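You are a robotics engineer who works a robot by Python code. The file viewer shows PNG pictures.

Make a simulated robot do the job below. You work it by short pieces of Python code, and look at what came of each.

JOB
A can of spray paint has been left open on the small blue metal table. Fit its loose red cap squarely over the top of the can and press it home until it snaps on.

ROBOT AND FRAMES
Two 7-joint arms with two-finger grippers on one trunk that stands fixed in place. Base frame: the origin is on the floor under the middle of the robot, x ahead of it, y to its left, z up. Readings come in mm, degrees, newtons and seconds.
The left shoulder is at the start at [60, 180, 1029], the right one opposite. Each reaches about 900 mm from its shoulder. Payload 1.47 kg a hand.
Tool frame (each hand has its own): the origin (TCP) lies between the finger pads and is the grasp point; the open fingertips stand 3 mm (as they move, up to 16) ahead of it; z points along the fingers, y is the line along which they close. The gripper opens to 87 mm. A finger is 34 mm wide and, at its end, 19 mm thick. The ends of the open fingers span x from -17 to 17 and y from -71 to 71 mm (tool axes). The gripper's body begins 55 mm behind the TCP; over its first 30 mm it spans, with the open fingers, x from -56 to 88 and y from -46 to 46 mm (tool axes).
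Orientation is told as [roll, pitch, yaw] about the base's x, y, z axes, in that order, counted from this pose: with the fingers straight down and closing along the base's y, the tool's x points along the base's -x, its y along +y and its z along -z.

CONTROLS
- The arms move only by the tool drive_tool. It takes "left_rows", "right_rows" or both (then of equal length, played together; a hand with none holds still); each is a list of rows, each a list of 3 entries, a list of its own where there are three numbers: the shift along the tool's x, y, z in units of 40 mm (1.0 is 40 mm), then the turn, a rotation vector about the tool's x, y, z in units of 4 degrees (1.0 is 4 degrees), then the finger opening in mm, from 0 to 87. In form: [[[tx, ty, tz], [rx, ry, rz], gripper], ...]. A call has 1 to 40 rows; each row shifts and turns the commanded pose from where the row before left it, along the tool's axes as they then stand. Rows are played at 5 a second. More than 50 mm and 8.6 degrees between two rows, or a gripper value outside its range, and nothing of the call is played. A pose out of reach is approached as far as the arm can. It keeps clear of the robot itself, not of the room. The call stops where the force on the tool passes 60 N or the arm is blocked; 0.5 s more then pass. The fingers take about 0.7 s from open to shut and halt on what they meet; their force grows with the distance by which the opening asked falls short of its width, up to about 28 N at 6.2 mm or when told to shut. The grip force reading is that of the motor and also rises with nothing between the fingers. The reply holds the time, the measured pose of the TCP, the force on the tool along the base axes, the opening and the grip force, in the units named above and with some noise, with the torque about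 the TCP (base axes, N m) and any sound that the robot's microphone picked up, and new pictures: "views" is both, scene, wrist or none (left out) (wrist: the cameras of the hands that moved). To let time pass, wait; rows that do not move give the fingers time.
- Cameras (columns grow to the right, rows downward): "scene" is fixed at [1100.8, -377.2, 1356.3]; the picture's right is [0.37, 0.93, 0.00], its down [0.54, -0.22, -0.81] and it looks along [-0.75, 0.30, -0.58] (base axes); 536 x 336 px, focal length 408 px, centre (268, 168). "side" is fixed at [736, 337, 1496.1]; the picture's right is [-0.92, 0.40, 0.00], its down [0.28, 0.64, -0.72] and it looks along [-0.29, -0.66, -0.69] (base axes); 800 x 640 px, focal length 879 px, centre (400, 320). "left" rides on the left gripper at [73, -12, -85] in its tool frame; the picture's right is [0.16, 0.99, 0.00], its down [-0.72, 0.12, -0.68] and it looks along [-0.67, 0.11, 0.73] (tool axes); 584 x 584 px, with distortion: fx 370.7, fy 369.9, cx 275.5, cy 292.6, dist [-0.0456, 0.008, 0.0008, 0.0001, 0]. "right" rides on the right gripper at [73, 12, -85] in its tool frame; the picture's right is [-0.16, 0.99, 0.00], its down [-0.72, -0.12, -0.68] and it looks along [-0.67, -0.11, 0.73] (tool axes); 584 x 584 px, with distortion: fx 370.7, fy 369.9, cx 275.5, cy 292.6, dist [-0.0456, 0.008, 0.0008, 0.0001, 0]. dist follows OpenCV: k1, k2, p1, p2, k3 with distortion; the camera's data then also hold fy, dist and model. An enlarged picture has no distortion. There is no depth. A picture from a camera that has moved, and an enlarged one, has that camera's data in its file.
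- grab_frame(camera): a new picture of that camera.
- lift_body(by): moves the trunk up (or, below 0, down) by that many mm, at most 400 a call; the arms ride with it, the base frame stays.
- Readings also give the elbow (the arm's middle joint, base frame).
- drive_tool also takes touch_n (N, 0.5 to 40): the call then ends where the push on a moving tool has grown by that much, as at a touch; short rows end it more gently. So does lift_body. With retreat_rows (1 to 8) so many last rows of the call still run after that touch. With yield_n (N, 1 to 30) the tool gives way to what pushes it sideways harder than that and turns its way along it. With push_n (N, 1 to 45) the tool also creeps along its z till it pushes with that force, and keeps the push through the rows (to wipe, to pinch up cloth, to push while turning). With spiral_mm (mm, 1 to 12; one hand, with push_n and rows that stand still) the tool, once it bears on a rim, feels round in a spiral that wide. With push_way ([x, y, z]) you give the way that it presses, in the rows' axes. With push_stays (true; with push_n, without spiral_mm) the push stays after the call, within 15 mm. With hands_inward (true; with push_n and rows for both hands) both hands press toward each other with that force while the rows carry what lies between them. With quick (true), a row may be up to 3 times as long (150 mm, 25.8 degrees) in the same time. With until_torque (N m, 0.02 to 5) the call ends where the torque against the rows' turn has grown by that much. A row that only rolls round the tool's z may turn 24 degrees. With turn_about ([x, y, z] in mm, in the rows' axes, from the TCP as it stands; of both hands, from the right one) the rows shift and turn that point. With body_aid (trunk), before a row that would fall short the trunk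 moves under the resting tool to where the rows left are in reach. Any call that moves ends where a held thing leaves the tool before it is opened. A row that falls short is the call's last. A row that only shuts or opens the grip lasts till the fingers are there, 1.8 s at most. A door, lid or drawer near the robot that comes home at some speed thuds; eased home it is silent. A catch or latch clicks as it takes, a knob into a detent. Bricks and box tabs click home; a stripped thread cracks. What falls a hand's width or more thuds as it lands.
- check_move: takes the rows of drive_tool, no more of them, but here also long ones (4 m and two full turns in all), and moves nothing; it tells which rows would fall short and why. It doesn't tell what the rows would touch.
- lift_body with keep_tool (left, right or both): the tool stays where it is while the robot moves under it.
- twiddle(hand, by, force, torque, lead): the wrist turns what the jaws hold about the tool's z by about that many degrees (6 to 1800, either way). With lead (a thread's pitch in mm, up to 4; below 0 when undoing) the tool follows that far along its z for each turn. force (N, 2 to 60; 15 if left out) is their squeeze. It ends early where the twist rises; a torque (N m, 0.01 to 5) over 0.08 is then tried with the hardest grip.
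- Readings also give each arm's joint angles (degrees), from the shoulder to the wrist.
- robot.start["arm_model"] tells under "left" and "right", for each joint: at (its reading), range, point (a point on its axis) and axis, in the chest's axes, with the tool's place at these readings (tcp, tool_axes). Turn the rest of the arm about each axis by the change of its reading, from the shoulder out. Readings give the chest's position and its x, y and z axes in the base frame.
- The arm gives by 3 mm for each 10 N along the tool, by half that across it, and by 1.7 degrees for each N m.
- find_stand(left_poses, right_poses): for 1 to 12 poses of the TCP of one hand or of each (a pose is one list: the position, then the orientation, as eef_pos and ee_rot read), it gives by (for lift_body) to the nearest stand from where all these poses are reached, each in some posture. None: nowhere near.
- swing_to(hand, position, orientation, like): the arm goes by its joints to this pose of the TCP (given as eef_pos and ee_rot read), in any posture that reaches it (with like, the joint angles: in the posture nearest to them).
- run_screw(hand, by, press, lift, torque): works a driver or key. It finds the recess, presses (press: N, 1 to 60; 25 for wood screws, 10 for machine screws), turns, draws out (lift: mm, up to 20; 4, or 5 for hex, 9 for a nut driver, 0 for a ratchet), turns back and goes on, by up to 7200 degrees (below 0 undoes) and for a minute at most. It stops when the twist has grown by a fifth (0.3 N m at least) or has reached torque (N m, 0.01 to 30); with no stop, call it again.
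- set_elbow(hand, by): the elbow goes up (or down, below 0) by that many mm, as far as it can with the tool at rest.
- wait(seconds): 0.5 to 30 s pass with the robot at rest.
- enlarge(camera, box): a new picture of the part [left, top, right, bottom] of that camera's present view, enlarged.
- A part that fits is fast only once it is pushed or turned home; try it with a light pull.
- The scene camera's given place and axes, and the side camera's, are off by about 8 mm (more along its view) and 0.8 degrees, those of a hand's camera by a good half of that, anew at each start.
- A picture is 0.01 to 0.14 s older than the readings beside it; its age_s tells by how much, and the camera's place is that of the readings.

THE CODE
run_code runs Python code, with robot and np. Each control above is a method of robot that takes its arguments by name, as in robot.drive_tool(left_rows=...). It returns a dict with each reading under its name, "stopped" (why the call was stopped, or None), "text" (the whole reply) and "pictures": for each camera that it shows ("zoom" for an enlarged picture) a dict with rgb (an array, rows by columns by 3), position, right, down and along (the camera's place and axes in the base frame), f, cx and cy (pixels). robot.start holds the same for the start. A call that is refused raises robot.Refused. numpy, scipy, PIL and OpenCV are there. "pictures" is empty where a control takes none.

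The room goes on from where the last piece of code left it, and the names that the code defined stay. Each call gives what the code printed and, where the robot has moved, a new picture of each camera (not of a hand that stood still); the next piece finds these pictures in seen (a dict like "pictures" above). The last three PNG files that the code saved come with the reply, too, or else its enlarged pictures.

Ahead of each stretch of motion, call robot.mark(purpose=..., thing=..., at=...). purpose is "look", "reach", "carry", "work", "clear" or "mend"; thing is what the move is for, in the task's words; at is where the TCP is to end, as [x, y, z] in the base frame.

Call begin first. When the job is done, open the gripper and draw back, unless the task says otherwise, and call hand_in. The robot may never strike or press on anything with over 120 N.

Request:
begin()

```text
The code runs in /workdir/runs/start0.
time_s: 0.0
left_eef_pos: [533.8, 43.4, 1107.4]
left_ee_rot: [0.0, 0.0, 0.0]
left_wrist_force: [0.6, 0.1, -0.1]
left_torque: [-0.01, 0.0, 0.0]
left_width: 86.9
left_grip_force: 0.1
left_joint angles: [-24.2, 27.3, 1.2, 85.9, -19.1, 76.4, 31.4]
left_elbow: [242.4, 207.9, 1346.1]
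right_eef_pos: [436.6, -301.8, 1043.8]
right_ee_rot: [0.0, -0.1, 0.1]
right_wrist_force: [0.9, 0.5, 0.2]
right_torque: [0.02, -0.02, 0.02]
right_width: 87.0
right_grip_force: 0.0
right_joint angles: [32.0, 4.6, 26.8, 113.8, -25.0, 62.5, 6.5]
right_elbow: [121.6, -319.4, 1359.8]
trunk travel left (down, up): [-28.0, 202.0]
chest position: [31.1, -0.7, 1028.8]
chest axes: [[1.0, -0.0002, 0.0], [0.0002, 1.0, 0.0], [0.0, 0.0, 1.0]]
at 0 s; pictures: scene, right, left, side
```

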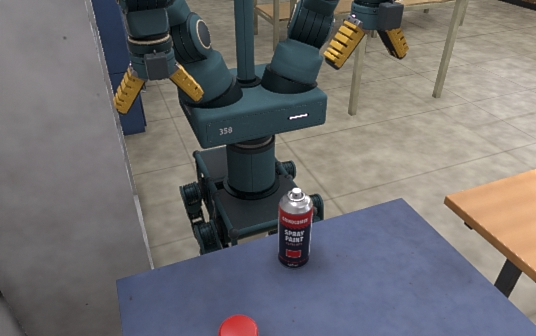

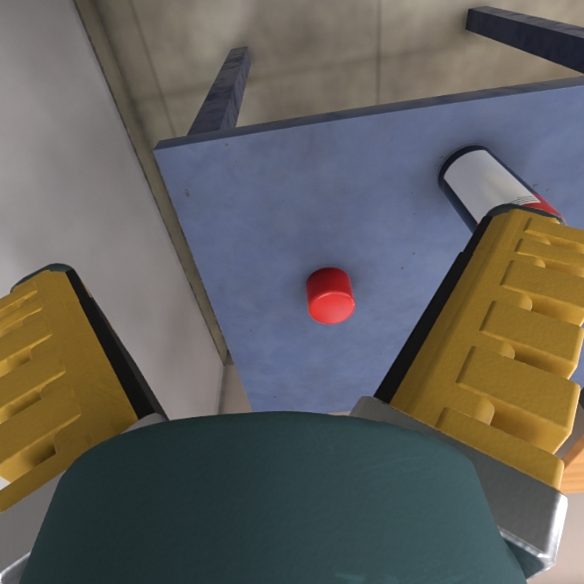

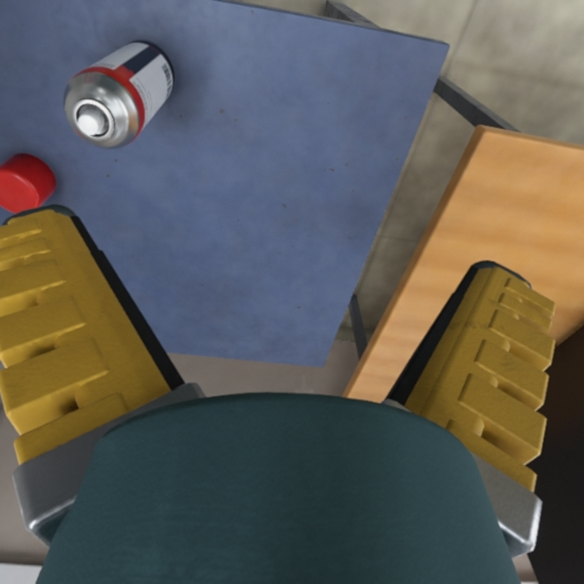

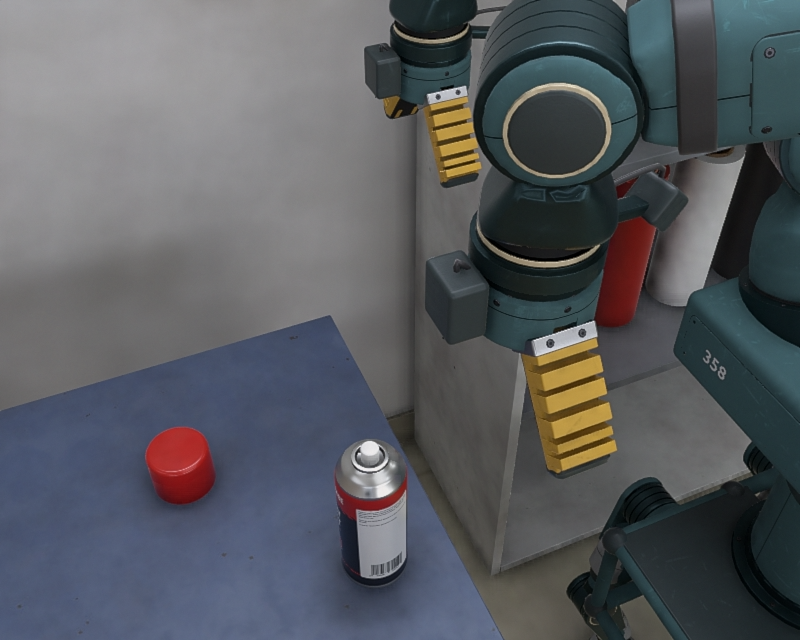

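```python
from PIL import Image
import cv2
P=robot.start['pictures']
for k,v in P.items():
    print(k,{a:(np.round(b,4).tolist() if a!='rgb' and not isinstance(b,str) else None) for a,b in v.items()})
print(robot.start['arm_model'])
Z={}
for nm,cam,box in [('s_can','side',[300,420,460,600]),('s_cap','side',[120,410,240,520]),('c_can','scene',[250,175,340,275])]:
    r=robot.enlarge(camera=cam,box=box)
    Z[nm]=r['pictures']['zoom']
    Image.fromarray(Z[nm]['rgb']).save(nm+'.png')
    print(nm,Z[nm]['rgb'].shape,{a:b for a,b in Z[nm].items() if a!='rgb'})
```

```text
scene {'position': [1100.8, -377.2, 1356.3], 'right': [0.3741, 0.9274, 0.0], 'down': [0.539, -0.2175, -0.8137], 'along': [-0.7546, 0.3044, -0.5812], 'f': 408.5, 'cx': 268.0, 'cy': 168.0, 'age_s': 0.088, 'rgb': None}
right {'position': [364.0, -289.3, 1128.4], 'right': [0.1583, 0.9874, -0.0012], 'down': [0.7244, -0.1152, 0.6796], 'along': [0.671, -0.1085, -0.7335], 'f': 370.7, 'cx': 275.5, 'cy': 292.6, 'fy': 369.9, 'dist': [-0.0456, 0.008, 0.0008, 0.0001, 0.0], 'model': None, 'age_s': 0.028, 'rgb': None}
left {'position': [460.2, 29.5, 1192.1], 'right': [-0.1554, 0.9879, 0.0002], 'down': [0.7251, 0.1139, 0.6792], 'along': [0.6709, 0.1058, -0.7339], 'f': 370.7, 'cx': 275.5, 'cy': 292.6, 'fy': 369.9, 'dist': [-0.0456, 0.008, 0.0008, 0.0001, 0.0], 'model': None, 'age_s': 0.034, 'rgb': None}
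side {'position': [736.0, 337.0, 1496.1], 'right': [-0.9178, 0.397, 0.0], 'down': [0.2759, 0.6378, -0.7191], 'along': [-0.2855, -0.66, -0.6949], 'f': 879.2, 'cx': 400.0, 'cy': 320.0, 'age_s': 0.098, 'rgb': None}
{'left': {'at': [-24.23, 27.34, 1.18, 85.94, -19.13, 76.41, 31.41], 'range': [[-129.0, 129.0], [-84.0, 118.0], [-147.0, 147.0], [2.0, 147.0], [-164.0, 164.0], [-115.0, 115.0], [-172.0, 172.0]], 'point': [[30.0, 122.9, -155.6], [30.0, 179.7, 0.0], [75.7, 193.6, 98.2], [212.5, 206.7, 316.0], [315.2, 158.3, 325.2], [504.6, 42.5, 271.4], [504.6, 42.4, 201.4]], 'axis': [[0.0, 0.3429, 0.9394], [0.4105, 0.8566, -0.3127], [-0.4188, -0.1275, -0.8991], [0.427, 0.8461, -0.3189], [-0.8291, 0.5071, 0.2354], [0.5217, 0.8531, -0.0005], [0.0006, 0.0002, 1.0]], 'slides': [False, False, False, False, False, False, False], 'tcp': [504.5, 42.4, 79.0], 'tool_axes': [[-1.0, 0.0007, 0.0006], [0.0007, 1.0, -0.0002], [-0.0006, -0.0002, -1.0]]}, 'right': {'at': [32.0, 4.63, 26.79, 113.78, -25.04, 62.51, 6.46], 'range': [[-129.0, 129.0], [-84.0, 118.0], [-147.0, 147.0], [2.0, 147.0], [-164.0, 164.0], [-115.0, 115.0], [-172.0, 172.0]], 'point': [[30.0, -122.9, -155.6], [30.0, -179.7, 0.0], [37.5, -221.4, 100.7], [92.2, -321.0, 331.8], [204.4, -324.2, 312.3], [405.8, -301.4, 206.9], [405.8, -301.4, 136.9]], 'axis': [[0.0, 0.3429, -0.9394], [0.5299, 0.7967, 0.2908], [0.0685, -0.382, 0.9216], [0.092, 0.9223, 0.3754], [0.8815, 0.0999, -0.4615], [-0.1126, 0.9936, 0.0], [0.0, 0.0, -1.0]], 'slides': [False, False, False, False, False, False, False], 'tcp': [405.8, -301.4, 14.5], 'tool_axes': [[-1.0, -0.0002, 0.0], [-0.0002, 1.0, 0.0], [0.0, 0.0, -1.0]]}}
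s_can (640, 800, 3) {'position': array([ 736. ,  337. , 1496.1]), 'right': array([-0.9178,  0.397 ,  0.    ]), 'down': array([ 0.2759,  0.6378, -0.7191]), 'along': array([-0.2855, -0.66  , -0.6949]), 'f': 3126.0, 'cx': 471.1, 'cy': -355.6, 'age_s': 0.098}
s_cap (640, 800, 3) {'position': array([ 736. ,  337. , 1496.1]), 'right': array([-0.9178,  0.397 ,  0.    ]), 'down': array([ 0.2759,  0.6378, -0.7191]), 'along': array([-0.2855, -0.66  , -0.6949]), 'f': 5115.3, 'cx': 1680.0, 'cy': -523.6, 'age_s': 0.098}
c_can (336, 536, 3) {'position': array([1100.8, -377.2, 1356.3]), 'right': array([0.3741, 0.9274, 0.    ]), 'down': array([ 0.539 , -0.2175, -0.8137]), 'along': array([-0.7546,  0.3044, -0.5812]), 'f': 1372.5, 'cx': 177.3, 'cy': -23.5, 'age_s': 0.088}
at 0 s; pictures: s_can.png, s_cap.png, c_can.png
```

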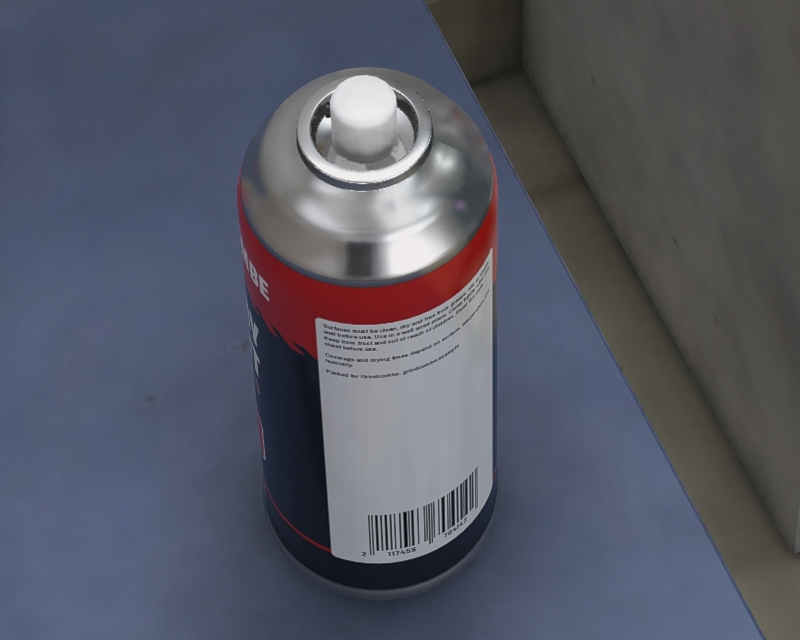

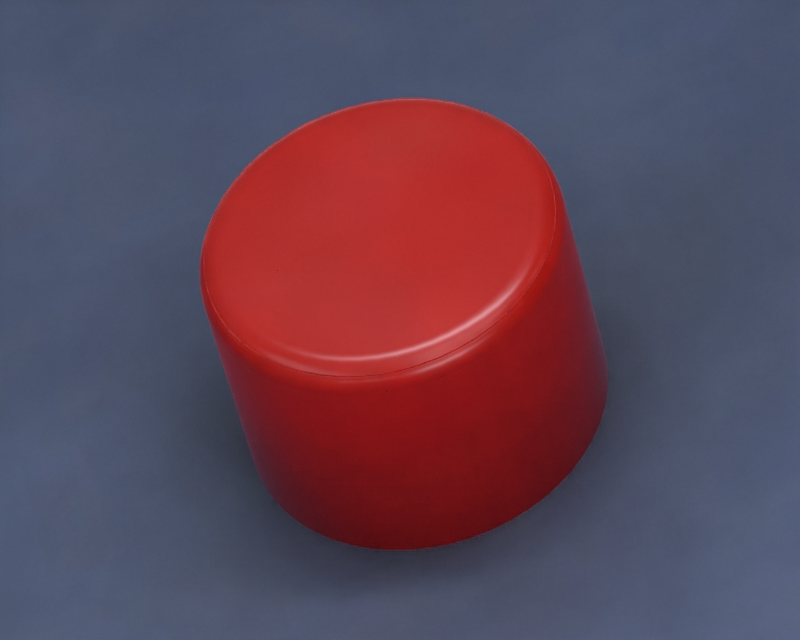

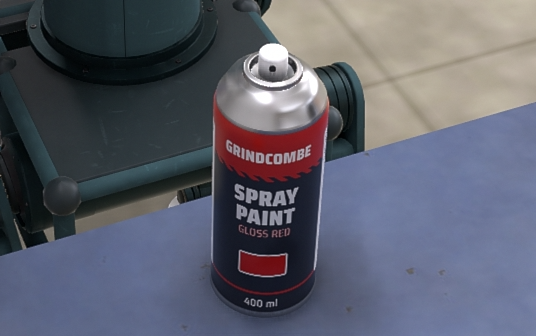

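```python
for nm,cam,box in [('l_can','left',[40,20,200,180]),('r_cap','right',[280,245,380,345]),('r_can','right',[420,120,580,280]),('l_cap','left',[0,130,100,230]),('c_cap','scene',[190,280,290,336])]:
    r=robot.enlarge(camera=cam,box=box)
    Z[nm]=r['pictures']['zoom']
    print(nm,Z[nm]['rgb'].shape,{a:b for a,b in Z[nm].items() if a!='rgb'})
for nm in ['l_cap','c_cap','l_can','r_cap','r_can']:
    Image.fromarray(Z[nm]['rgb']).save(nm+'.png')
```

```text
l_can (584, 584, 3) {'position': array([ 460.2,   29.5, 1192.1]), 'right': array([-1.554e-01,  9.879e-01,  2.000e-04]), 'down': array([0.7251, 0.1139, 0.6792]), 'along': array([ 0.6709,  0.1058, -0.7339]), 'f': 1264.6, 'cx': 840.0, 'cy': 971.6, 'age_s': 0.034}
r_cap (584, 584, 3) {'position': array([ 364. , -289.3, 1128.4]), 'right': array([ 0.1583,  0.9874, -0.0012]), 'down': array([ 0.7244, -0.1152,  0.6796]), 'along': array([ 0.671 , -0.1085, -0.7335]), 'f': 2150.9, 'cx': -25.6, 'cy': 278.1, 'age_s': 0.028}
r_can (584, 584, 3) {'position': array([ 364. , -289.3, 1128.4]), 'right': array([ 0.1583,  0.9874, -0.0012]), 'down': array([ 0.7244, -0.1152,  0.6796]), 'along': array([ 0.671 , -0.1085, -0.7335]), 'f': 1267.9, 'cx': -497.6, 'cy': 621.4, 'age_s': 0.028}
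l_cap (584, 584, 3) {'position': array([ 460.2,   29.5, 1192.1]), 'right': array([-1.554e-01,  9.879e-01,  2.000e-04]), 'down': array([0.7251, 0.1139, 0.6792]), 'along': array([ 0.6709,  0.1058, -0.7339]), 'f': 2021.2, 'cx': 1552.0, 'cy': 924.8, 'age_s': 0.034}
c_cap (336, 536, 3) {'position': array([1100.8, -377.2, 1356.3]), 'right': array([0.3741, 0.9274, 0.    ]), 'down': array([ 0.539 , -0.2175, -0.8137]), 'along': array([-0.7546,  0.3044, -0.5812]), 'f': 2189.5, 'cx': 418.1, 'cy': -564.5, 'age_s': 0.088}
at 0 s; pictures: l_can.png, r_cap.png, r_can.png
```

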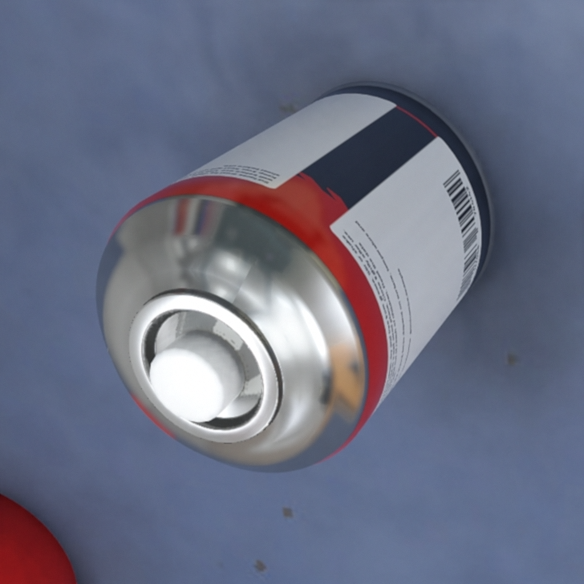

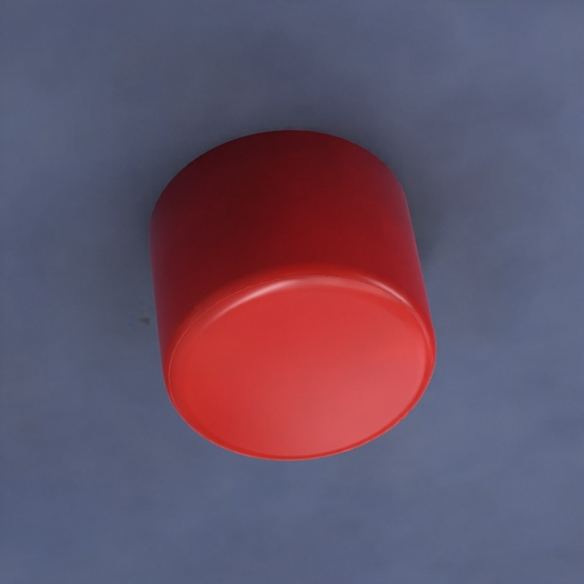

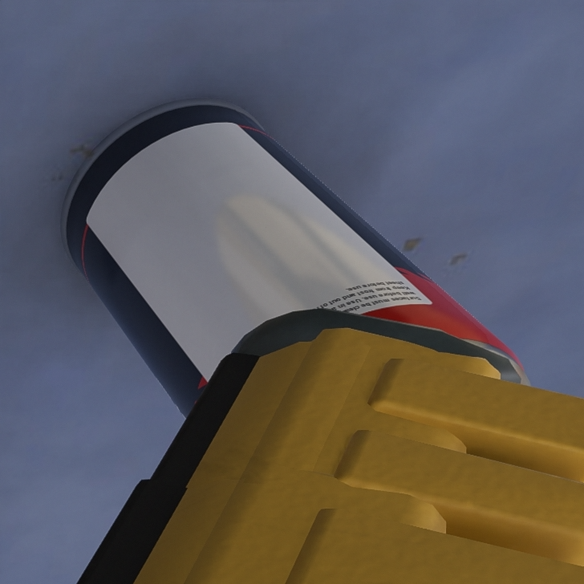

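```python
def ray(c,u,v):
    if 'dist' in c and c['dist'] is not None:
        K=np.array([[c['f'],0,c['cx']],[0,c['fy'],c['cy']],[0,0,1.]])
        p=cv2.undistortPoints(np.array([[[u,v]]],float),K,np.array(c['dist'],float))[0,0]
        x,y=p
    else:
        x=(u-c['cx'])/c['f']; y=(v-c['cy'])/c['f']
    d=np.array(c['along'])+x*np.array(c['right'])+y*np.array(c['down'])
    return np.array(c['position'],float), d/np.linalg.norm(d)
def tri(*obs):
    A=np.zeros((3,3));b=np.zeros(3);R=[]
    for c,u,v in obs:
        o,d=ray(c,u,v);M=np.eye(3)-np.outer(d,d);A+=M;b+=M@o;R.append((o,M))
    p=np.linalg.solve(A,b)
    return p.round(1),[ (M@(o-p)).round(1) for o,M in R]
def onz(c,u,v,z):
    o,d=ray(c,u,v);return o+d*(z-o[2])/d[2]
def proj(c,p):
    p=np.atleast_2d(p)-np.array(c['position'])
    z=p@np.array(c['along']);x=p@np.array(c['right'])/z;y=p@np.array(c['down'])/z
    if 'dist' in c and c['dist'] is not None:
        k1,k2,p1,p2,k3=c['dist'];r2=x*x+y*y;g=1+k1*r2+k2*r2*r2+k3*r2**3
        x,y=x*g+2*p1*x*y+p2*(r2+2*x*x),y*g+p1*(r2+2*y*y)+2*p2*x*y
        return np.c_[c['cx']+c['f']*x,c['cy']+c['fy']*y]
    return np.c_[c['cx']+c['f']*x,c['cy']+c['f']*y]
print('nozzle',tri((Z['s_can'],364,100),(Z['l_can'],187,385),(Z['c_can'],273,50)))
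print('cup',tri((Z['s_can'],364,131),(Z['l_can'],204,367),(Z['c_can'],273,69)))
print('cap',tri((Z['s_cap'],378,235),(Z['r_cap'],302,367),(P['scene'],238,328)))
print('corner1',tri((P['side'],330,316),(P['right'],154,150),(P['scene'],117,280)))
print('corner2',tri((P['left'],448,44),(P['scene'],402,198)))
print('spot',tri((Z['l_can'],288,513),(Z['r_can'],411,245),(Z['c_can'],411,271)))
print('spot',tri((Z['l_can'],260,566),(Z['r_can'],459,260)))
print('spot',tri((Z['l_can'],288,513),(Z['r_can'],411,245)))
print('spot',tri((Z['l_can'],289,108),(Z['r_can'],82,151)))
print('spot',tri((Z['l_can'],513,359),(Z['s_can'],151,398)))
```

```text
nozzle (array([ 576.3, -105.4,  887.7]), [array([-3. ,  0.8,  0.2]), array([4. , 2.5, 0.5]), array([-1.1, -3.3, -0.7])])
cup (array([ 576.7, -105.7,  875. ]), [array([-3.1,  0.8,  0.3]), array([3.8, 2. , 0.6]), array([-0.6, -2.8, -0.9])])
cap (array([ 728.1, -273. ,  768.4]), [array([-2.1,  2.9, -2.4]), array([2.7, 2.5, 2.9]), array([-0.6, -5.4, -0.5])])
corner1 (array([ 499.6, -453.4,  710.6]), [array([-6.2,  1.8,  0.2]), array([4.5, 0.9, 1.2]), array([ 1.8, -2.7, -1.3])])
corner2 (array([497.2, 230.1, 702.9]), [array([1.1, 2.2, 1. ]), array([-1.1, -2.2, -1. ])])
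spot (array([627.7, -72.7, 784.3]), [array([ 18.6, -41.2,  24.4]), array([-47. ,  24.4, -12.1]), array([ 28.4,  16.8, -12.3])])
spot (array([581.7, -88.7, 868.2]), [array([39.8, -3.3, 22.6]), array([-39.8,   3.3, -22.6])])
spot (array([583.6, -89. , 845.1]), [array([35.8, -4.2, 18.9]), array([-35.8,   4.2, -18.9])])
spot (array([ 557.9, -129.6,  721.2]), [array([-1.8,  0.7, -0.6]), array([ 1.8, -0.7,  0.6])])
spot (array([617. , -70.8, 801.2]), [array([-20.6,  22.8, -11.4]), array([ 20.6, -22.8,  11.4])])
at 0 s; pictures: none, as the robot has not moved
```

View /workdir/runs/start0/l_cap.png

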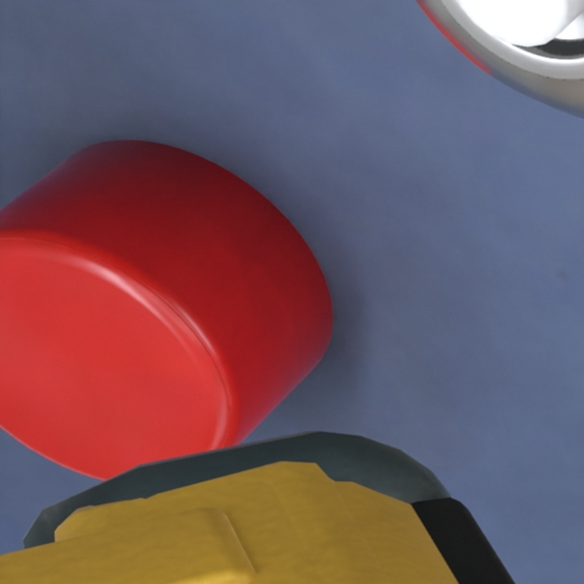

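View /workdir/runs/start0/c_cap.png

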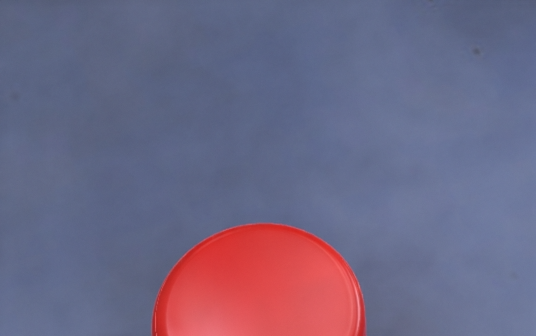

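```python
from scipy.optimize import least_squares
from scipy.spatial.transform import Rotation as Rot
from scipy.spatial import ConvexHull
def redmask(rgb):
    a=rgb.astype(float)
    return ((a[...,0]-a[...,2])>0.12*(a[...,0]+a[...,2])+2)&((a[...,0]-a[...,1])>0.2*(a[...,0]+a[...,1]))
def outline(c,n=120):
    m=redmask(c['rgb']).astype(np.uint8)
    m=cv2.morphologyEx(m,cv2.MORPH_CLOSE,np.ones((5,5),np.uint8))
    cs,_=cv2.findContours(m,cv2.RETR_EXTERNAL,cv2.CHAIN_APPROX_NONE)
    cn=max(cs,key=cv2.contourArea)[:,0,:].astype(float)
    return cn[::max(1,len(cn)//n)]+0.5
th=np.linspace(0,2*np.pi,90,endpoint=False)
def circ(x,y,z,r): return np.c_[x+r*np.cos(th),y+r*np.sin(th),np.full_like(th,z)]
def cap_pts(x,y,z0,h,r,r2=None,e=3):
    r2=r if r2 is None else r2
    L=[circ(x,y,z0,r)]
    for a in np.radians([0,30,60,90]): L.append(circ(x,y,z0+h-e+e*np.sin(a),r2-e+e*np.cos(a)))
    return np.vstack(L)
def hull_d(uv,pts):
    H=ConvexHull(uv).equations
    return (pts@H[:,:2].T+H[:,2]).max(1)
O={k:outline(Z[k]) for k in ['s_cap','r_cap']}
for z0 in [705,712,720]:
  for k in O:
    f=lambda p:hull_d(proj(Z[k],cap_pts(p[0],p[1],z0,p[2],p[3],p[4])),O[k])
    s=least_squares(f,[728,-273,50,33,33],loss='soft_l1')
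    print(z0,k,s.x.round(1),np.std(s.fun).round(2))

R0=np.diag([-1.,1,-1])
def Rm(rpy): return Rot.from_euler('xyz',rpy,degrees=True).as_matrix()@R0
def rows_for(p0,Ra,poses):
    rows=[];p=np.array(p0,float);R=Ra
    for q,Rq,g in poses:
        t=R.T@(np.array(q)-p)/40
        w=np.degrees(Rot.from_matrix(R.T@Rq).as_rotvec())/4
        rows.append([t.tolist(),w.tolist(),float(g)]);p=np.array(q,float);R=Rq
    return rows
S=robot.start
for yaw in [0,-20,20]:
    Rg=Rm([0,0,yaw])
    rows=rows_for(S['right_eef_pos'],Rm(S['right_ee_rot']),[([720,-273,850],Rg,87),([728,-273,742],Rg,87),([700,-245,900],Rg,87),([576,-105,940],Rg,87),([576,-105,870],Rg,87),([576,-105,980],Rg,87)])
    print(yaw,robot.check_move(right_rows=rows)['text'])
```

```text
705 s_cap [ 725.3 -278.1   51.7   32.7   32.5] 0.62
705 r_cap [ 746.9 -270.2   52.9   33.7   33.3] 0.51
712 s_cap [ 725.4 -272.7   51.3   32.4   32.2] 0.62
712 r_cap [ 740.6 -270.6   52.1   33.1   32.7] 0.5
720 s_cap [ 725.5 -266.5   50.8   32.1   31.9] 0.62
720 r_cap [ 733.3 -270.9   51.1   32.5   32.1] 0.5
0 every row is in reach
-20 every row is in reach
20 every row is in reach
at 0 s; pictures: scene, side
```

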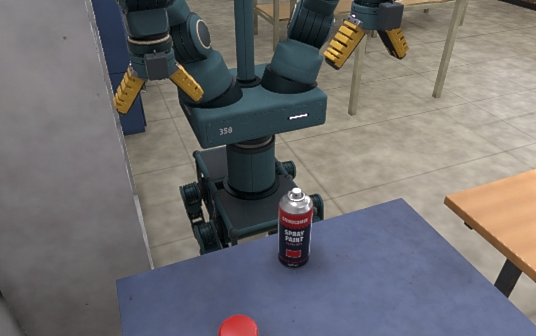

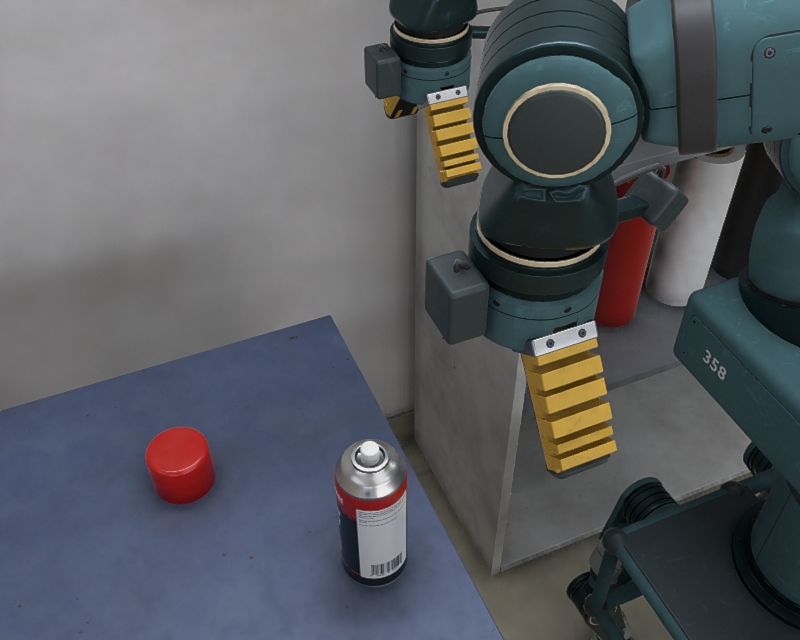

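```python
def bez(ctrl,n):
    ctrl=np.array(ctrl,float)
    from math import comb
    t=np.linspace(0,1,400);m=len(ctrl)-1
    C=sum(comb(m,i)*((1-t)**(m-i)*t**i)[:,None]*ctrl[i] for i in range(m+1))
    s=np.r_[0,np.cumsum(np.linalg.norm(np.diff(C,axis=0),axis=1))]
    u=np.arange(1,n+1)/n;u=(1-np.cos(np.pi*u))/2
    return np.c_[[np.interp(u*s[-1],s,C[:,j]) for j in range(3)]].T
Rg=Rm([0,0,0])
p0=np.array(S['right_eef_pos'])
tgt=[728,-272,812]
pts=bez([p0,[600,-285,1000],[728,-272,920],tgt],15)
rows=rows_for(p0,Rm(S['right_ee_rot']),[(p,Rg,87) for p in pts])
print(max(np.linalg.norm(r[0])*40 for r in rows))
robot.mark(purpose='reach',thing='red cap',at=[728,-272,745])
r1=robot.drive_tool(right_rows=rows,views='both')
print(r1['text'])
```

```text
41.660717203128776
time_s: 1.6
left_eef_pos: [533.8, 43.7, 1108.8]
left_ee_rot: [0.0, -0.1, 0.1]
left_wrist_force: [0.7, 0.6, -0.2]
left_torque: [0.0, -0.04, -0.01]
left_width: 86.9
left_grip_force: 0.0
left_joint angles: [-24.2, 27.3, 1.2, 85.9, -19.1, 76.4, 31.4]
left_elbow: [242.4, 207.9, 1346.1]
right_eef_pos: [498.0, -295.5, 1026.4]
right_ee_rot: [-0.2, 0.0, -0.2]
right_wrist_force: [-0.1, -0.1, 0.7]
right_torque: [-0.01, -0.02, 0.0]
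right_width: 87.0
right_grip_force: 0.1
right_joint angles: [27.9, 15.8, 26.4, 103.8, -30.4, 64.5, 11.7]
right_elbow: [186.3, -342.1, 1334.8]
right joints allow a turn about the tool's z of: [170.0, -210.0]
the right forearm leant on something, up to 40 N
trunk travel left (down, up): [-28.0, 202.0]
chest position: [28.7, -0.5, 1029.9]
chest axes: [[1.0, 0.0, 0.0015], [0.0, 1.0, -0.0003], [-0.0015, 0.0003, 1.0]]
stops so far: 1
stopped in row 6 (right hand): the arm was blocked (forearm on something outside); the commanded pose is now the measured one
at 2 s; pictures: scene, right, side
```

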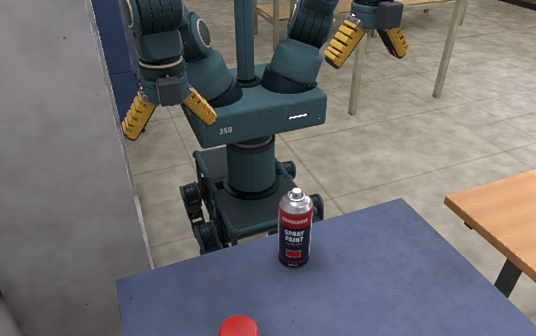

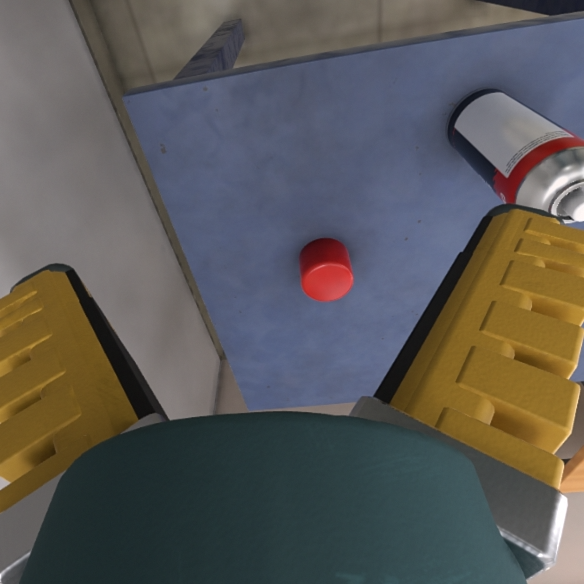

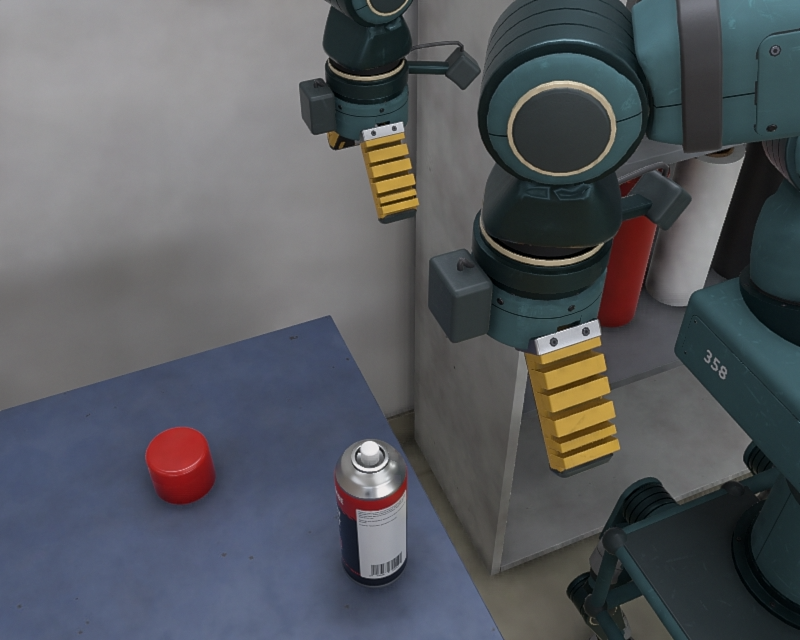

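```python
S1=dict(seen)
print('floor front corner',onz(P['side'],496,574,0),'back',onz(P['side'],415,443,0))
print('shelf front bottom',onz(P['side'],600,532,0),onz(P['side'],745,472,0))
for z in [600,800,1000,1200]:
    print(z,onz(P['side'],524,357,z).round(),onz(P['scene'],92,0,z).round(),onz(P['scene'],152,268,z).round())
print('wall',onz(P['right'],75,0,0),onz(P['right'],222,362,0),onz(P['right'],100,0,0),onz(P['right'],232,362,0))
for nm,cam,box in [('r_cap1','right',[275,220,375,320]),('r_can1','right',[434,80,584,230]),('a','scene',[0,0,268,168]),('b','side',[300,0,800,400]),('c','side',[380,320,780,640])]:
    r=robot.enlarge(camera=cam,box=box)
    Z[nm]=r['pictures']['zoom']
    Image.fromarray(Z[nm]['rgb']).save(nm+'.png')
```

```text
floor front corner [ 228.80538916 -379.67114413    0.        ] back [ 242.20330846 -723.71176684    0.        ]
shelf front bottom [  -1.03247753 -379.60695383    0.        ] [-3.56000381e+02 -3.82451043e+02 -2.27373675e-13]
600 [ 238. -376.  600.] [-2388.  -395.   600.] [ 394. -389.  600.]
800 [ 349. -217.  800.] [-1466.  -390.   800.] [ 581. -386.  800.]
1000 [ 460.  -58. 1000.] [-543. -385. 1000.] [ 768. -383. 1000.]
1200 [ 571.  101. 1200.] [ 380. -381. 1200.] [ 955. -380. 1200.]
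wall [ 350.98342112 -786.28659914    0.        ] [1825.43750299 -797.98835927    0.        ] [ 362.18995093 -725.41245054    0.        ] [1833.17957331 -748.10541128    0.        ]
at 2 s; pictures: a.png, b.png, c.png
```

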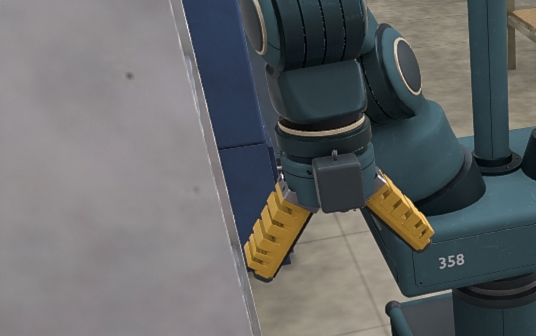

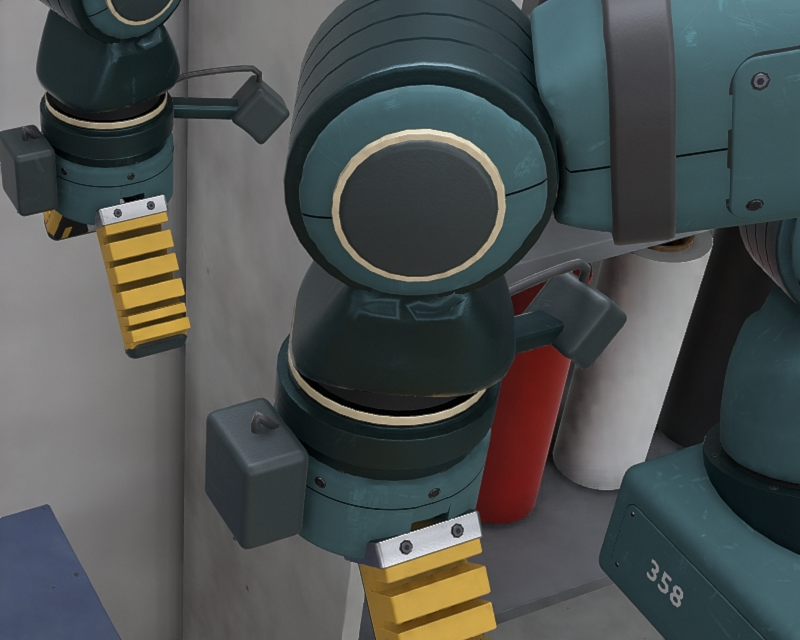

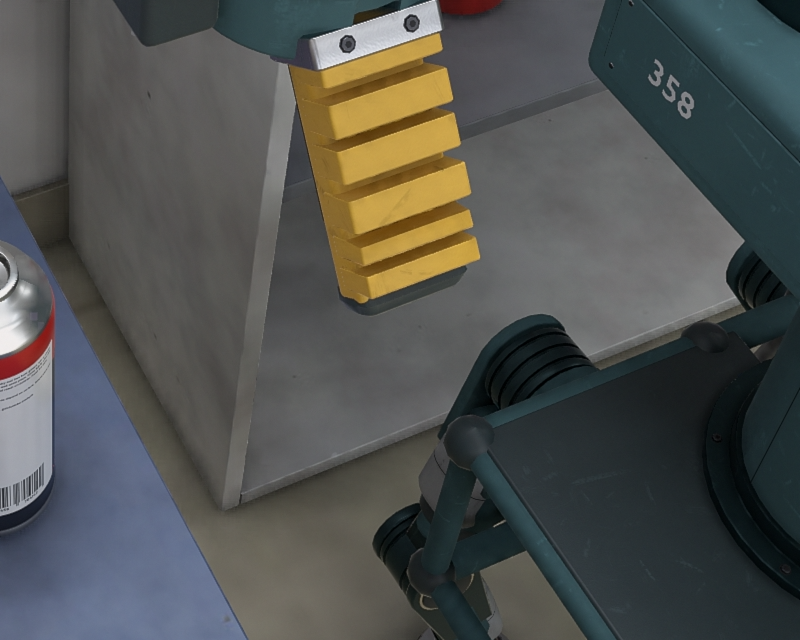

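```python
AM=robot.start['arm_model']
CH=np.array([31.1,-0.7,1028.8])
def fk(q,hand='right',ch=CH):
    m=AM[hand];T=np.eye(4);pts=[];axs=[]
    for i in range(7):
        p=np.array(m['point'][i]);a=np.array(m['axis'][i]);a=a/np.linalg.norm(a)
        pts.append(T[:3,:3]@p+T[:3,3]+ch);axs.append(T[:3,:3]@a)
        R=Rot.from_rotvec(a*np.radians(q[i]-m['at'][i])).as_matrix()
        Ti=np.eye(4);Ti[:3,:3]=R;Ti[:3,3]=p-R@p;T=T@Ti
    return T[:3,:3]@np.array(m['tcp'])+T[:3,3]+ch, T[:3,:3]@np.array(m['tool_axes']).T, np.array(pts),np.array(axs)
q1=np.array(r1['right_joint angles'])
print(fk(q1)[0].round(1),fk(q1)[2].round())
lo,hi=np.array(AM['right']['range']).T
def ik(p,R,ey,q0):
    def f(q):
        t,Rr,pts,_=fk(q)
        return np.r_[t-p,Rot.from_matrix(Rr@R.T).as_rotvec()*300,0.3*(pts[3][1]-ey)]
    s=least_squares(f,np.clip(q0,lo+1,hi-1),bounds=(lo,hi));return s.x,np.abs(s.fun).max()
for ey in [-342,-320,-300,-280,-260,-240,-220,-200]:
    q,e=ik(fk(q1)[0],Rg,ey,q1);print('here',ey,q.round(1),round(e,2),fk(q)[2][3].round(),fk(q)[2][4].round())
def clear(q):
    pts=fk(q)[2][1:6]
    L=np.vstack([np.linspace(pts[i],pts[i+1],20) for i in range(4)])
    dx=np.maximum(L[:,0]-235,0);dy=L[:,1]+380
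    return np.hypot(dx,dy).min()
for ey in [-300,-270,-240,-220,-200]:
    q,e=ik(np.array(tgt),Rg,ey,q1);print('pre',ey,q.round(1),round(e,2),fk(q)[2][3].round())
    print('   ',[int(clear(q1+(q-q1)*u)) for u in np.linspace(0,1,11)])
    print('   ',[fk(q1+(q-q1)*u)[0].round().astype(int).tolist() for u in np.linspace(0,1,6)])
```

```text
[ 499.7 -297.5 1025.2] [[  61. -124.  873.]
 [  61. -180. 1029.]
 [  87. -229. 1123.]
 [ 185. -341. 1333.]
 [ 298. -338. 1316.]
 [ 500. -297. 1218.]
 [ 500. -297. 1148.]]
here -342 [ 28.3  15.8  26.8 103.8 -30.3  64.5  11.5] 0.0 [ 185. -342. 1333.] [ 298. -338. 1316.]
here -320 [ 13.   14.6   8.5 103.8 -25.1  62.4   7. ] 0.0 [ 186. -320. 1343.] [ 299. -322. 1323.]
here -300 [ -1.7  14.6  -9.  103.8 -20.3  60.9   2.9] 0.0 [ 189. -300. 1350.] [ 300. -307. 1329.]
here -280 [-15.   15.6 -24.9 103.8 -15.4  59.7  -1.4] 0.0 [ 192. -280. 1356.] [ 302. -293. 1333.]
here -260 [-25.7  17.5 -38.3 103.8 -10.4  58.8  -5.7] 0.0 [ 195. -260. 1360.] [ 305. -278. 1336.]
here -240 [-33.7  20.  -48.9 103.8  -5.4  58.3 -10.2] 0.0 [ 200. -240. 1362.] [ 308. -263. 1338.]
here -220 [-39.5  22.8 -57.4 103.8  -0.3  58.1 -14.7] 0.0 [ 205. -220. 1363.] [ 312. -248. 1338.]
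here -200 [-43.8  26.  -64.4 103.8   4.8  58.3 -19.2] 0.0 [ 210. -200. 1362.] [ 316. -234. 1338.]
pre -300 [ 17.8  69.3  26.8  46.1 -48.   71.2   9.8] 0.0 [ 402. -300. 1089.]
    [38, 32, 28, 41, 55, 69, 81, 93, 105, 116, 126]
    [[500, -297, 1025], [564, -298, 1003], [621, -296, 969], [669, -290, 925], [705, -282, 872], [728, -272, 812]]
pre -270 [  9.8  67.2   4.5  46.1 -26.4  66.2   2.6] 0.0 [ 407. -270. 1109.]
    [38, 33, 31, 45, 61, 77, 92, 107, 121, 134, 147]
    [[500, -297, 1025], [560, -304, 997], [614, -306, 958], [660, -302, 911], [698, -291, 862], [728, -272, 812]]
pre -240 [  2.6  67.8 -14.6  46.1  -7.1  64.1  -4.9] 0.0 [ 411. -240. 1118.]
    [38, 33, 33, 50, 68, 87, 104, 121, 137, 152, 166]
    [[500, -297, 1025], [555, -307, 988], [606, -312, 943], [651, -311, 895], [691, -299, 850], [728, -272, 812]]
pre -220 [ -1.7  69.3 -26.6  46.1   5.5  64.  -10. ] 0.0 [ 414. -220. 1118.]
    [38, 33, 35, 53, 73, 93, 112, 130, 147, 164, 179]
    [[500, -297, 1025], [552, -309, 982], [600, -316, 932], [644, -316, 883], [686, -304, 842], [728, -272, 812]]
pre -200 [ -5.5  71.6 -38.6  46.1  18.2  65.  -15.1] 0.0 [ 416. -200. 1114.]
    [38, 33, 36, 57, 79, 100, 120, 139, 158, 175, 191]
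    [[500, -297, 1025], [548, -310, 974], [592, -320, 919], [636, -322, 869], [681, -310, 833], [728, -272, 812]]
at 2 s; pictures: none, as the robot has not moved
```

```python
robot.mark(purpose='mend',thing='right elbow, away from the shelf',at=list(r1['right_eef_pos']))
r2=robot.set_elbow(hand='right',by=26)
print(r2['text'])
q2=np.array(r2['right_joint angles'])
qp,e=ik(np.array(tgt),Rg,-230,q2);print(qp.round(1),e)
print([int(clear(q2+(qp-q2)*u)) for u in np.linspace(0,1,11)])
print([fk(q2+(qp-q2)*u)[0].round().astype(int).tolist() for u in np.linspace(0,1,6)])
```

```text
time_s: 3.3
left_eef_pos: [533.9, 42.7, 1107.7]
left_ee_rot: [0.0, 0.1, 0.1]
left_wrist_force: [-0.8, 0.6, 0.1]
left_torque: [-0.02, -0.01, -0.01]
left_width: 86.9
left_grip_force: 0.1
left_joint angles: [-24.2, 27.4, 1.2, 85.9, -19.1, 76.4, 31.4]
left_elbow: [242.4, 207.9, 1346.1]
right_eef_pos: [497.6, -296.1, 1025.3]
right_ee_rot: [-0.1, 0.1, -0.2]
right_wrist_force: [0.7, -0.5, 0.2]
right_torque: [0.0, -0.01, -0.02]
right_width: 87.0
right_grip_force: 0.0
right_joint angles: [-12.8, 15.3, -22.1, 103.9, -16.5, 59.9, -0.2]
right_elbow: [187.4, -283.7, 1353.6]
the right forearm leant on something, up to 26 N
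trunk travel left (down, up): [-28.0, 202.0]
chest position: [30.7, -0.7, 1029.2]
chest axes: [[1.0, 0.0, -0.0001], [0.0, 1.0, -0.0002], [0.0001, 0.0002, 1.0]]
stops so far: 1
[  0.4  68.4 -20.6  46.1  -0.8  63.9  -7.5] 3.410605131648481e-13
[91, 101, 112, 125, 138, 148, 156, 161, 166, 170, 173]
[[499, -297, 1025], [560, -301, 1003], [615, -300, 970], [663, -295, 925], [701, -286, 872], [728, -272, 812]]
at 3 s; pictures: scene, side
```

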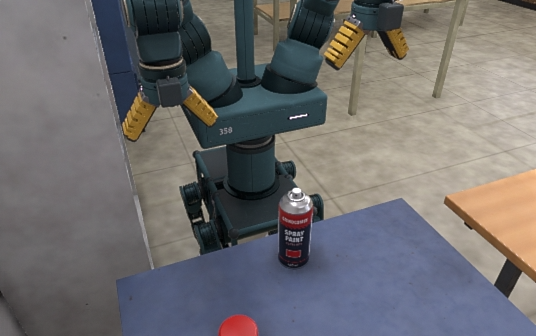

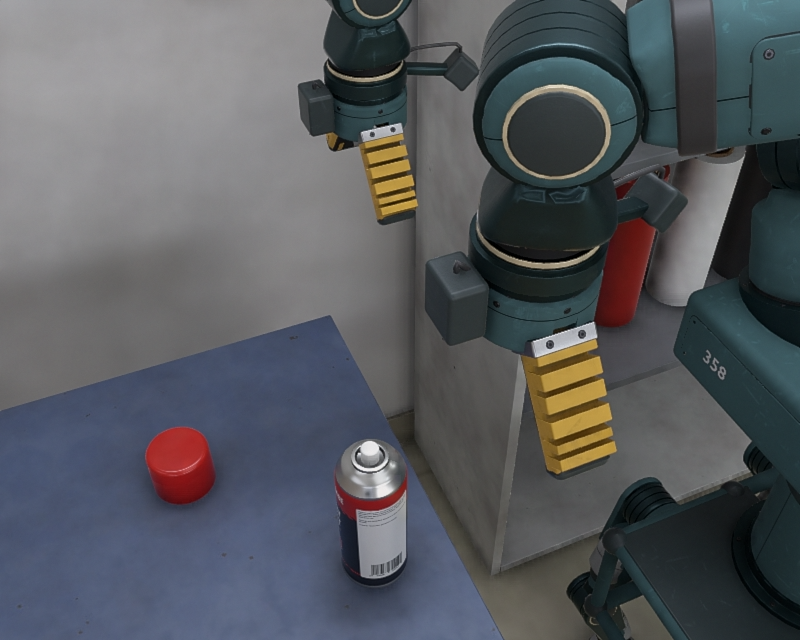

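```python
robot.mark(purpose='reach',thing='red cap',at=tgt)
r3=robot.swing_to(hand='right',position=tgt,orientation=[0,0,0],like=qp.round(1).tolist())
print(r3['text'])
```

```text
time_s: 6.0
left_eef_pos: [534.0, 42.5, 1107.9]
left_ee_rot: [0.0, 0.0, 0.0]
left_wrist_force: [0.0, 0.4, -0.3]
left_torque: [0.0, -0.02, 0.0]
left_width: 86.9
left_grip_force: 0.0
left_joint angles: [-24.2, 27.4, 1.2, 85.9, -19.1, 76.4, 31.4]
left_elbow: [242.4, 207.9, 1346.1]
right_eef_pos: [728.2, -270.9, 811.1]
right_ee_rot: [-0.1, 0.2, 0.0]
right_wrist_force: [0.3, 0.7, -0.4]
right_torque: [-0.01, 0.01, 0.0]
right_width: 87.0
right_grip_force: 0.0
right_joint angles: [1.2, 68.8, -18.9, 44.9, -2.7, 64.7, -6.7]
right_elbow: [415.0, -231.1, 1115.5]
trunk travel left (down, up): [-28.0, 202.0]
chest position: [30.7, -0.9, 1029.2]
chest axes: [[1.0, 0.0, -0.0001], [0.0, 1.0, 0.0], [0.0001, 0.0, 1.0]]
stops so far: 1
at 6 s; pictures: scene, right, side
```

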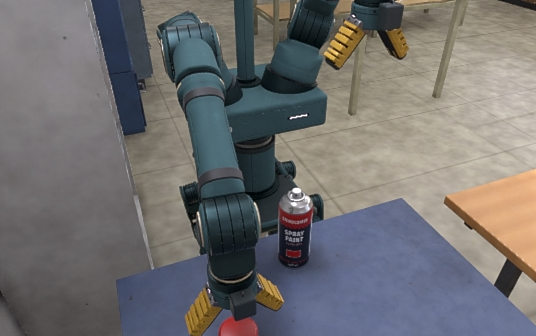

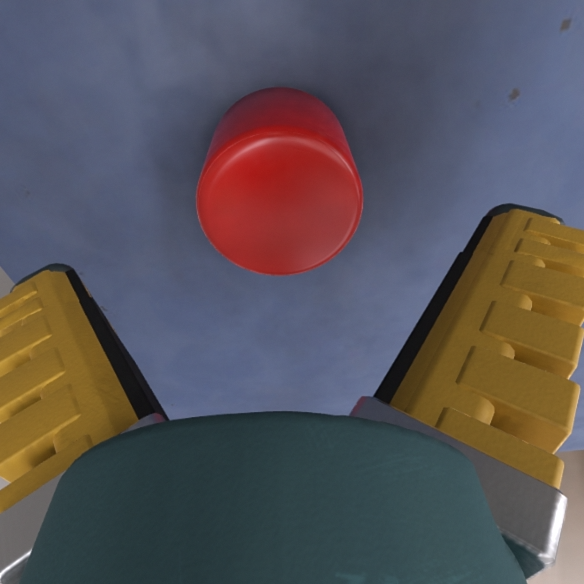

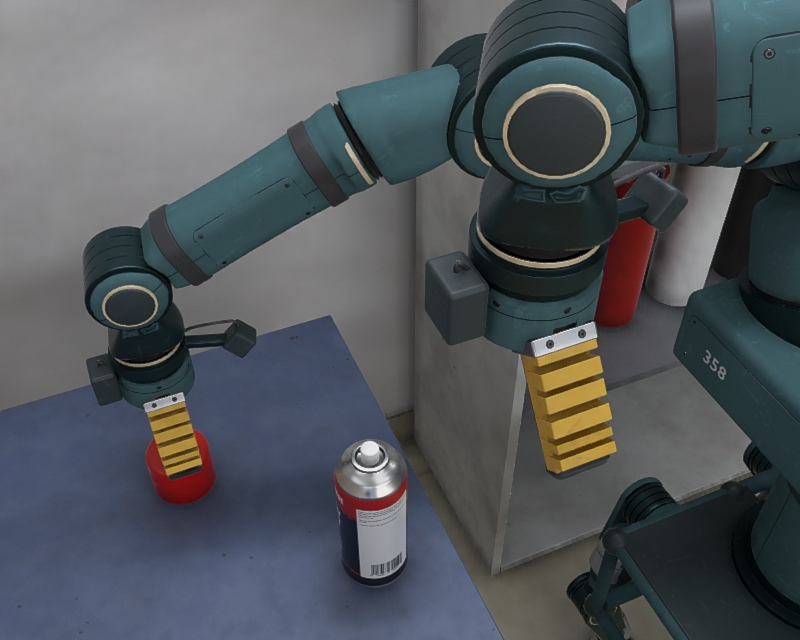

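```python
S3=dict(seen)
for nm,cam,box in [('r_cap3','right',[170,70,390,290]),('r_sp3','right',[484,10,584,110]),('s_g3','side',[80,350,280,510]),('c_g3','scene',[165,246,305,336])]:
    r=robot.enlarge(camera=cam,box=box)
    Z[nm]=r['pictures']['zoom']
    Image.fromarray(Z[nm]['rgb']).save(nm+'.png')
for k in ['r_cap1','r_cap3']: O[k]=outline(Z[k])
for z0 in [708,712,716,720]:
  for k in O:
    f=lambda p:hull_d(proj(Z[k],cap_pts(p[0],p[1],z0,p[2],p[3],p[4])),O[k])
    s=least_squares(f,[728,-273,50,33,33],loss='soft_l1')
    print(z0,k,s.x.round(1),np.std(s.fun).round(2))
c=S3['right'];im=np.ascontiguousarray(c['rgb']).copy()
im=cv2.resize(im,None,fx=2,fy=2,interpolation=cv2.INTER_CUBIC)
Rt=Rm(r3['right_ee_rot']);pt=np.array(r3['right_eef_pos'])
for p in [[0,0,0],[17,43.5,3],[-17,43.5,3],[17,-43.5,3],[-17,-43.5,3],[0,43.5,3],[0,-43.5,3]]:
    uv=proj(c,pt+Rt@np.array(p))[0];print(p,uv.round(1));cv2.circle(im,tuple((uv*2).astype(int).tolist()),3,(0,255,0),-1)
Image.fromarray(im).save('ov.png')
```

```text
708 s_cap [ 725.4 -275.8   51.5   32.6   32.4] 0.62
708 r_cap [ 744.2 -270.4   52.5   33.4   33.1] 0.51
708 r_cap1 [ 742.6 -269.4   52.7   33.6   33.2] 0.58
708 r_cap3 [ 736.8 -271.    53.7   35.3   35. ] 1.66
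712 s_cap [ 725.4 -272.7   51.3   32.4   32.2] 0.62
712 r_cap [ 740.6 -270.6   52.1   33.1   32.7] 0.5
712 r_cap1 [ 739.5 -269.5   52.2   33.3   32.9] 0.58
712 r_cap3 [ 735.1 -270.8   52.6   34.6   34.2] 1.65
716 s_cap [ 725.5 -269.6   51.    32.3   32. ] 0.62
716 r_cap [ 737.  -270.7   51.6   32.8   32.4] 0.5
716 r_cap1 [ 736.3 -269.7   51.7   33.    32.6] 0.58
716 r_cap3 [ 733.4 -270.6   51.5   33.8   33.5] 1.65
720 s_cap [ 725.5 -266.5   50.8   32.1   31.9] 0.62
720 r_cap [ 733.3 -270.9   51.1   32.5   32.1] 0.5
720 r_cap1 [ 733.2 -269.8   51.2   32.6   32.3] 0.58
720 r_cap3 [ 731.7 -270.3   50.4   33.1   32.7] 1.65
[0, 0, 0] [277.2 274.8]
[17, 43.5, 3] [428.4 200.3]
[-17, 43.5, 3] [416.2 292.1]
[17, -43.5, 3] [120.9 242.4]
[-17, -43.5, 3] [162.7 320.6]
[0, 43.5, 3] [421.7 250.9]
[0, -43.5, 3] [143.7 285.2]
at 6 s; pictures: s_g3.png, c_g3.png, ov.png
```

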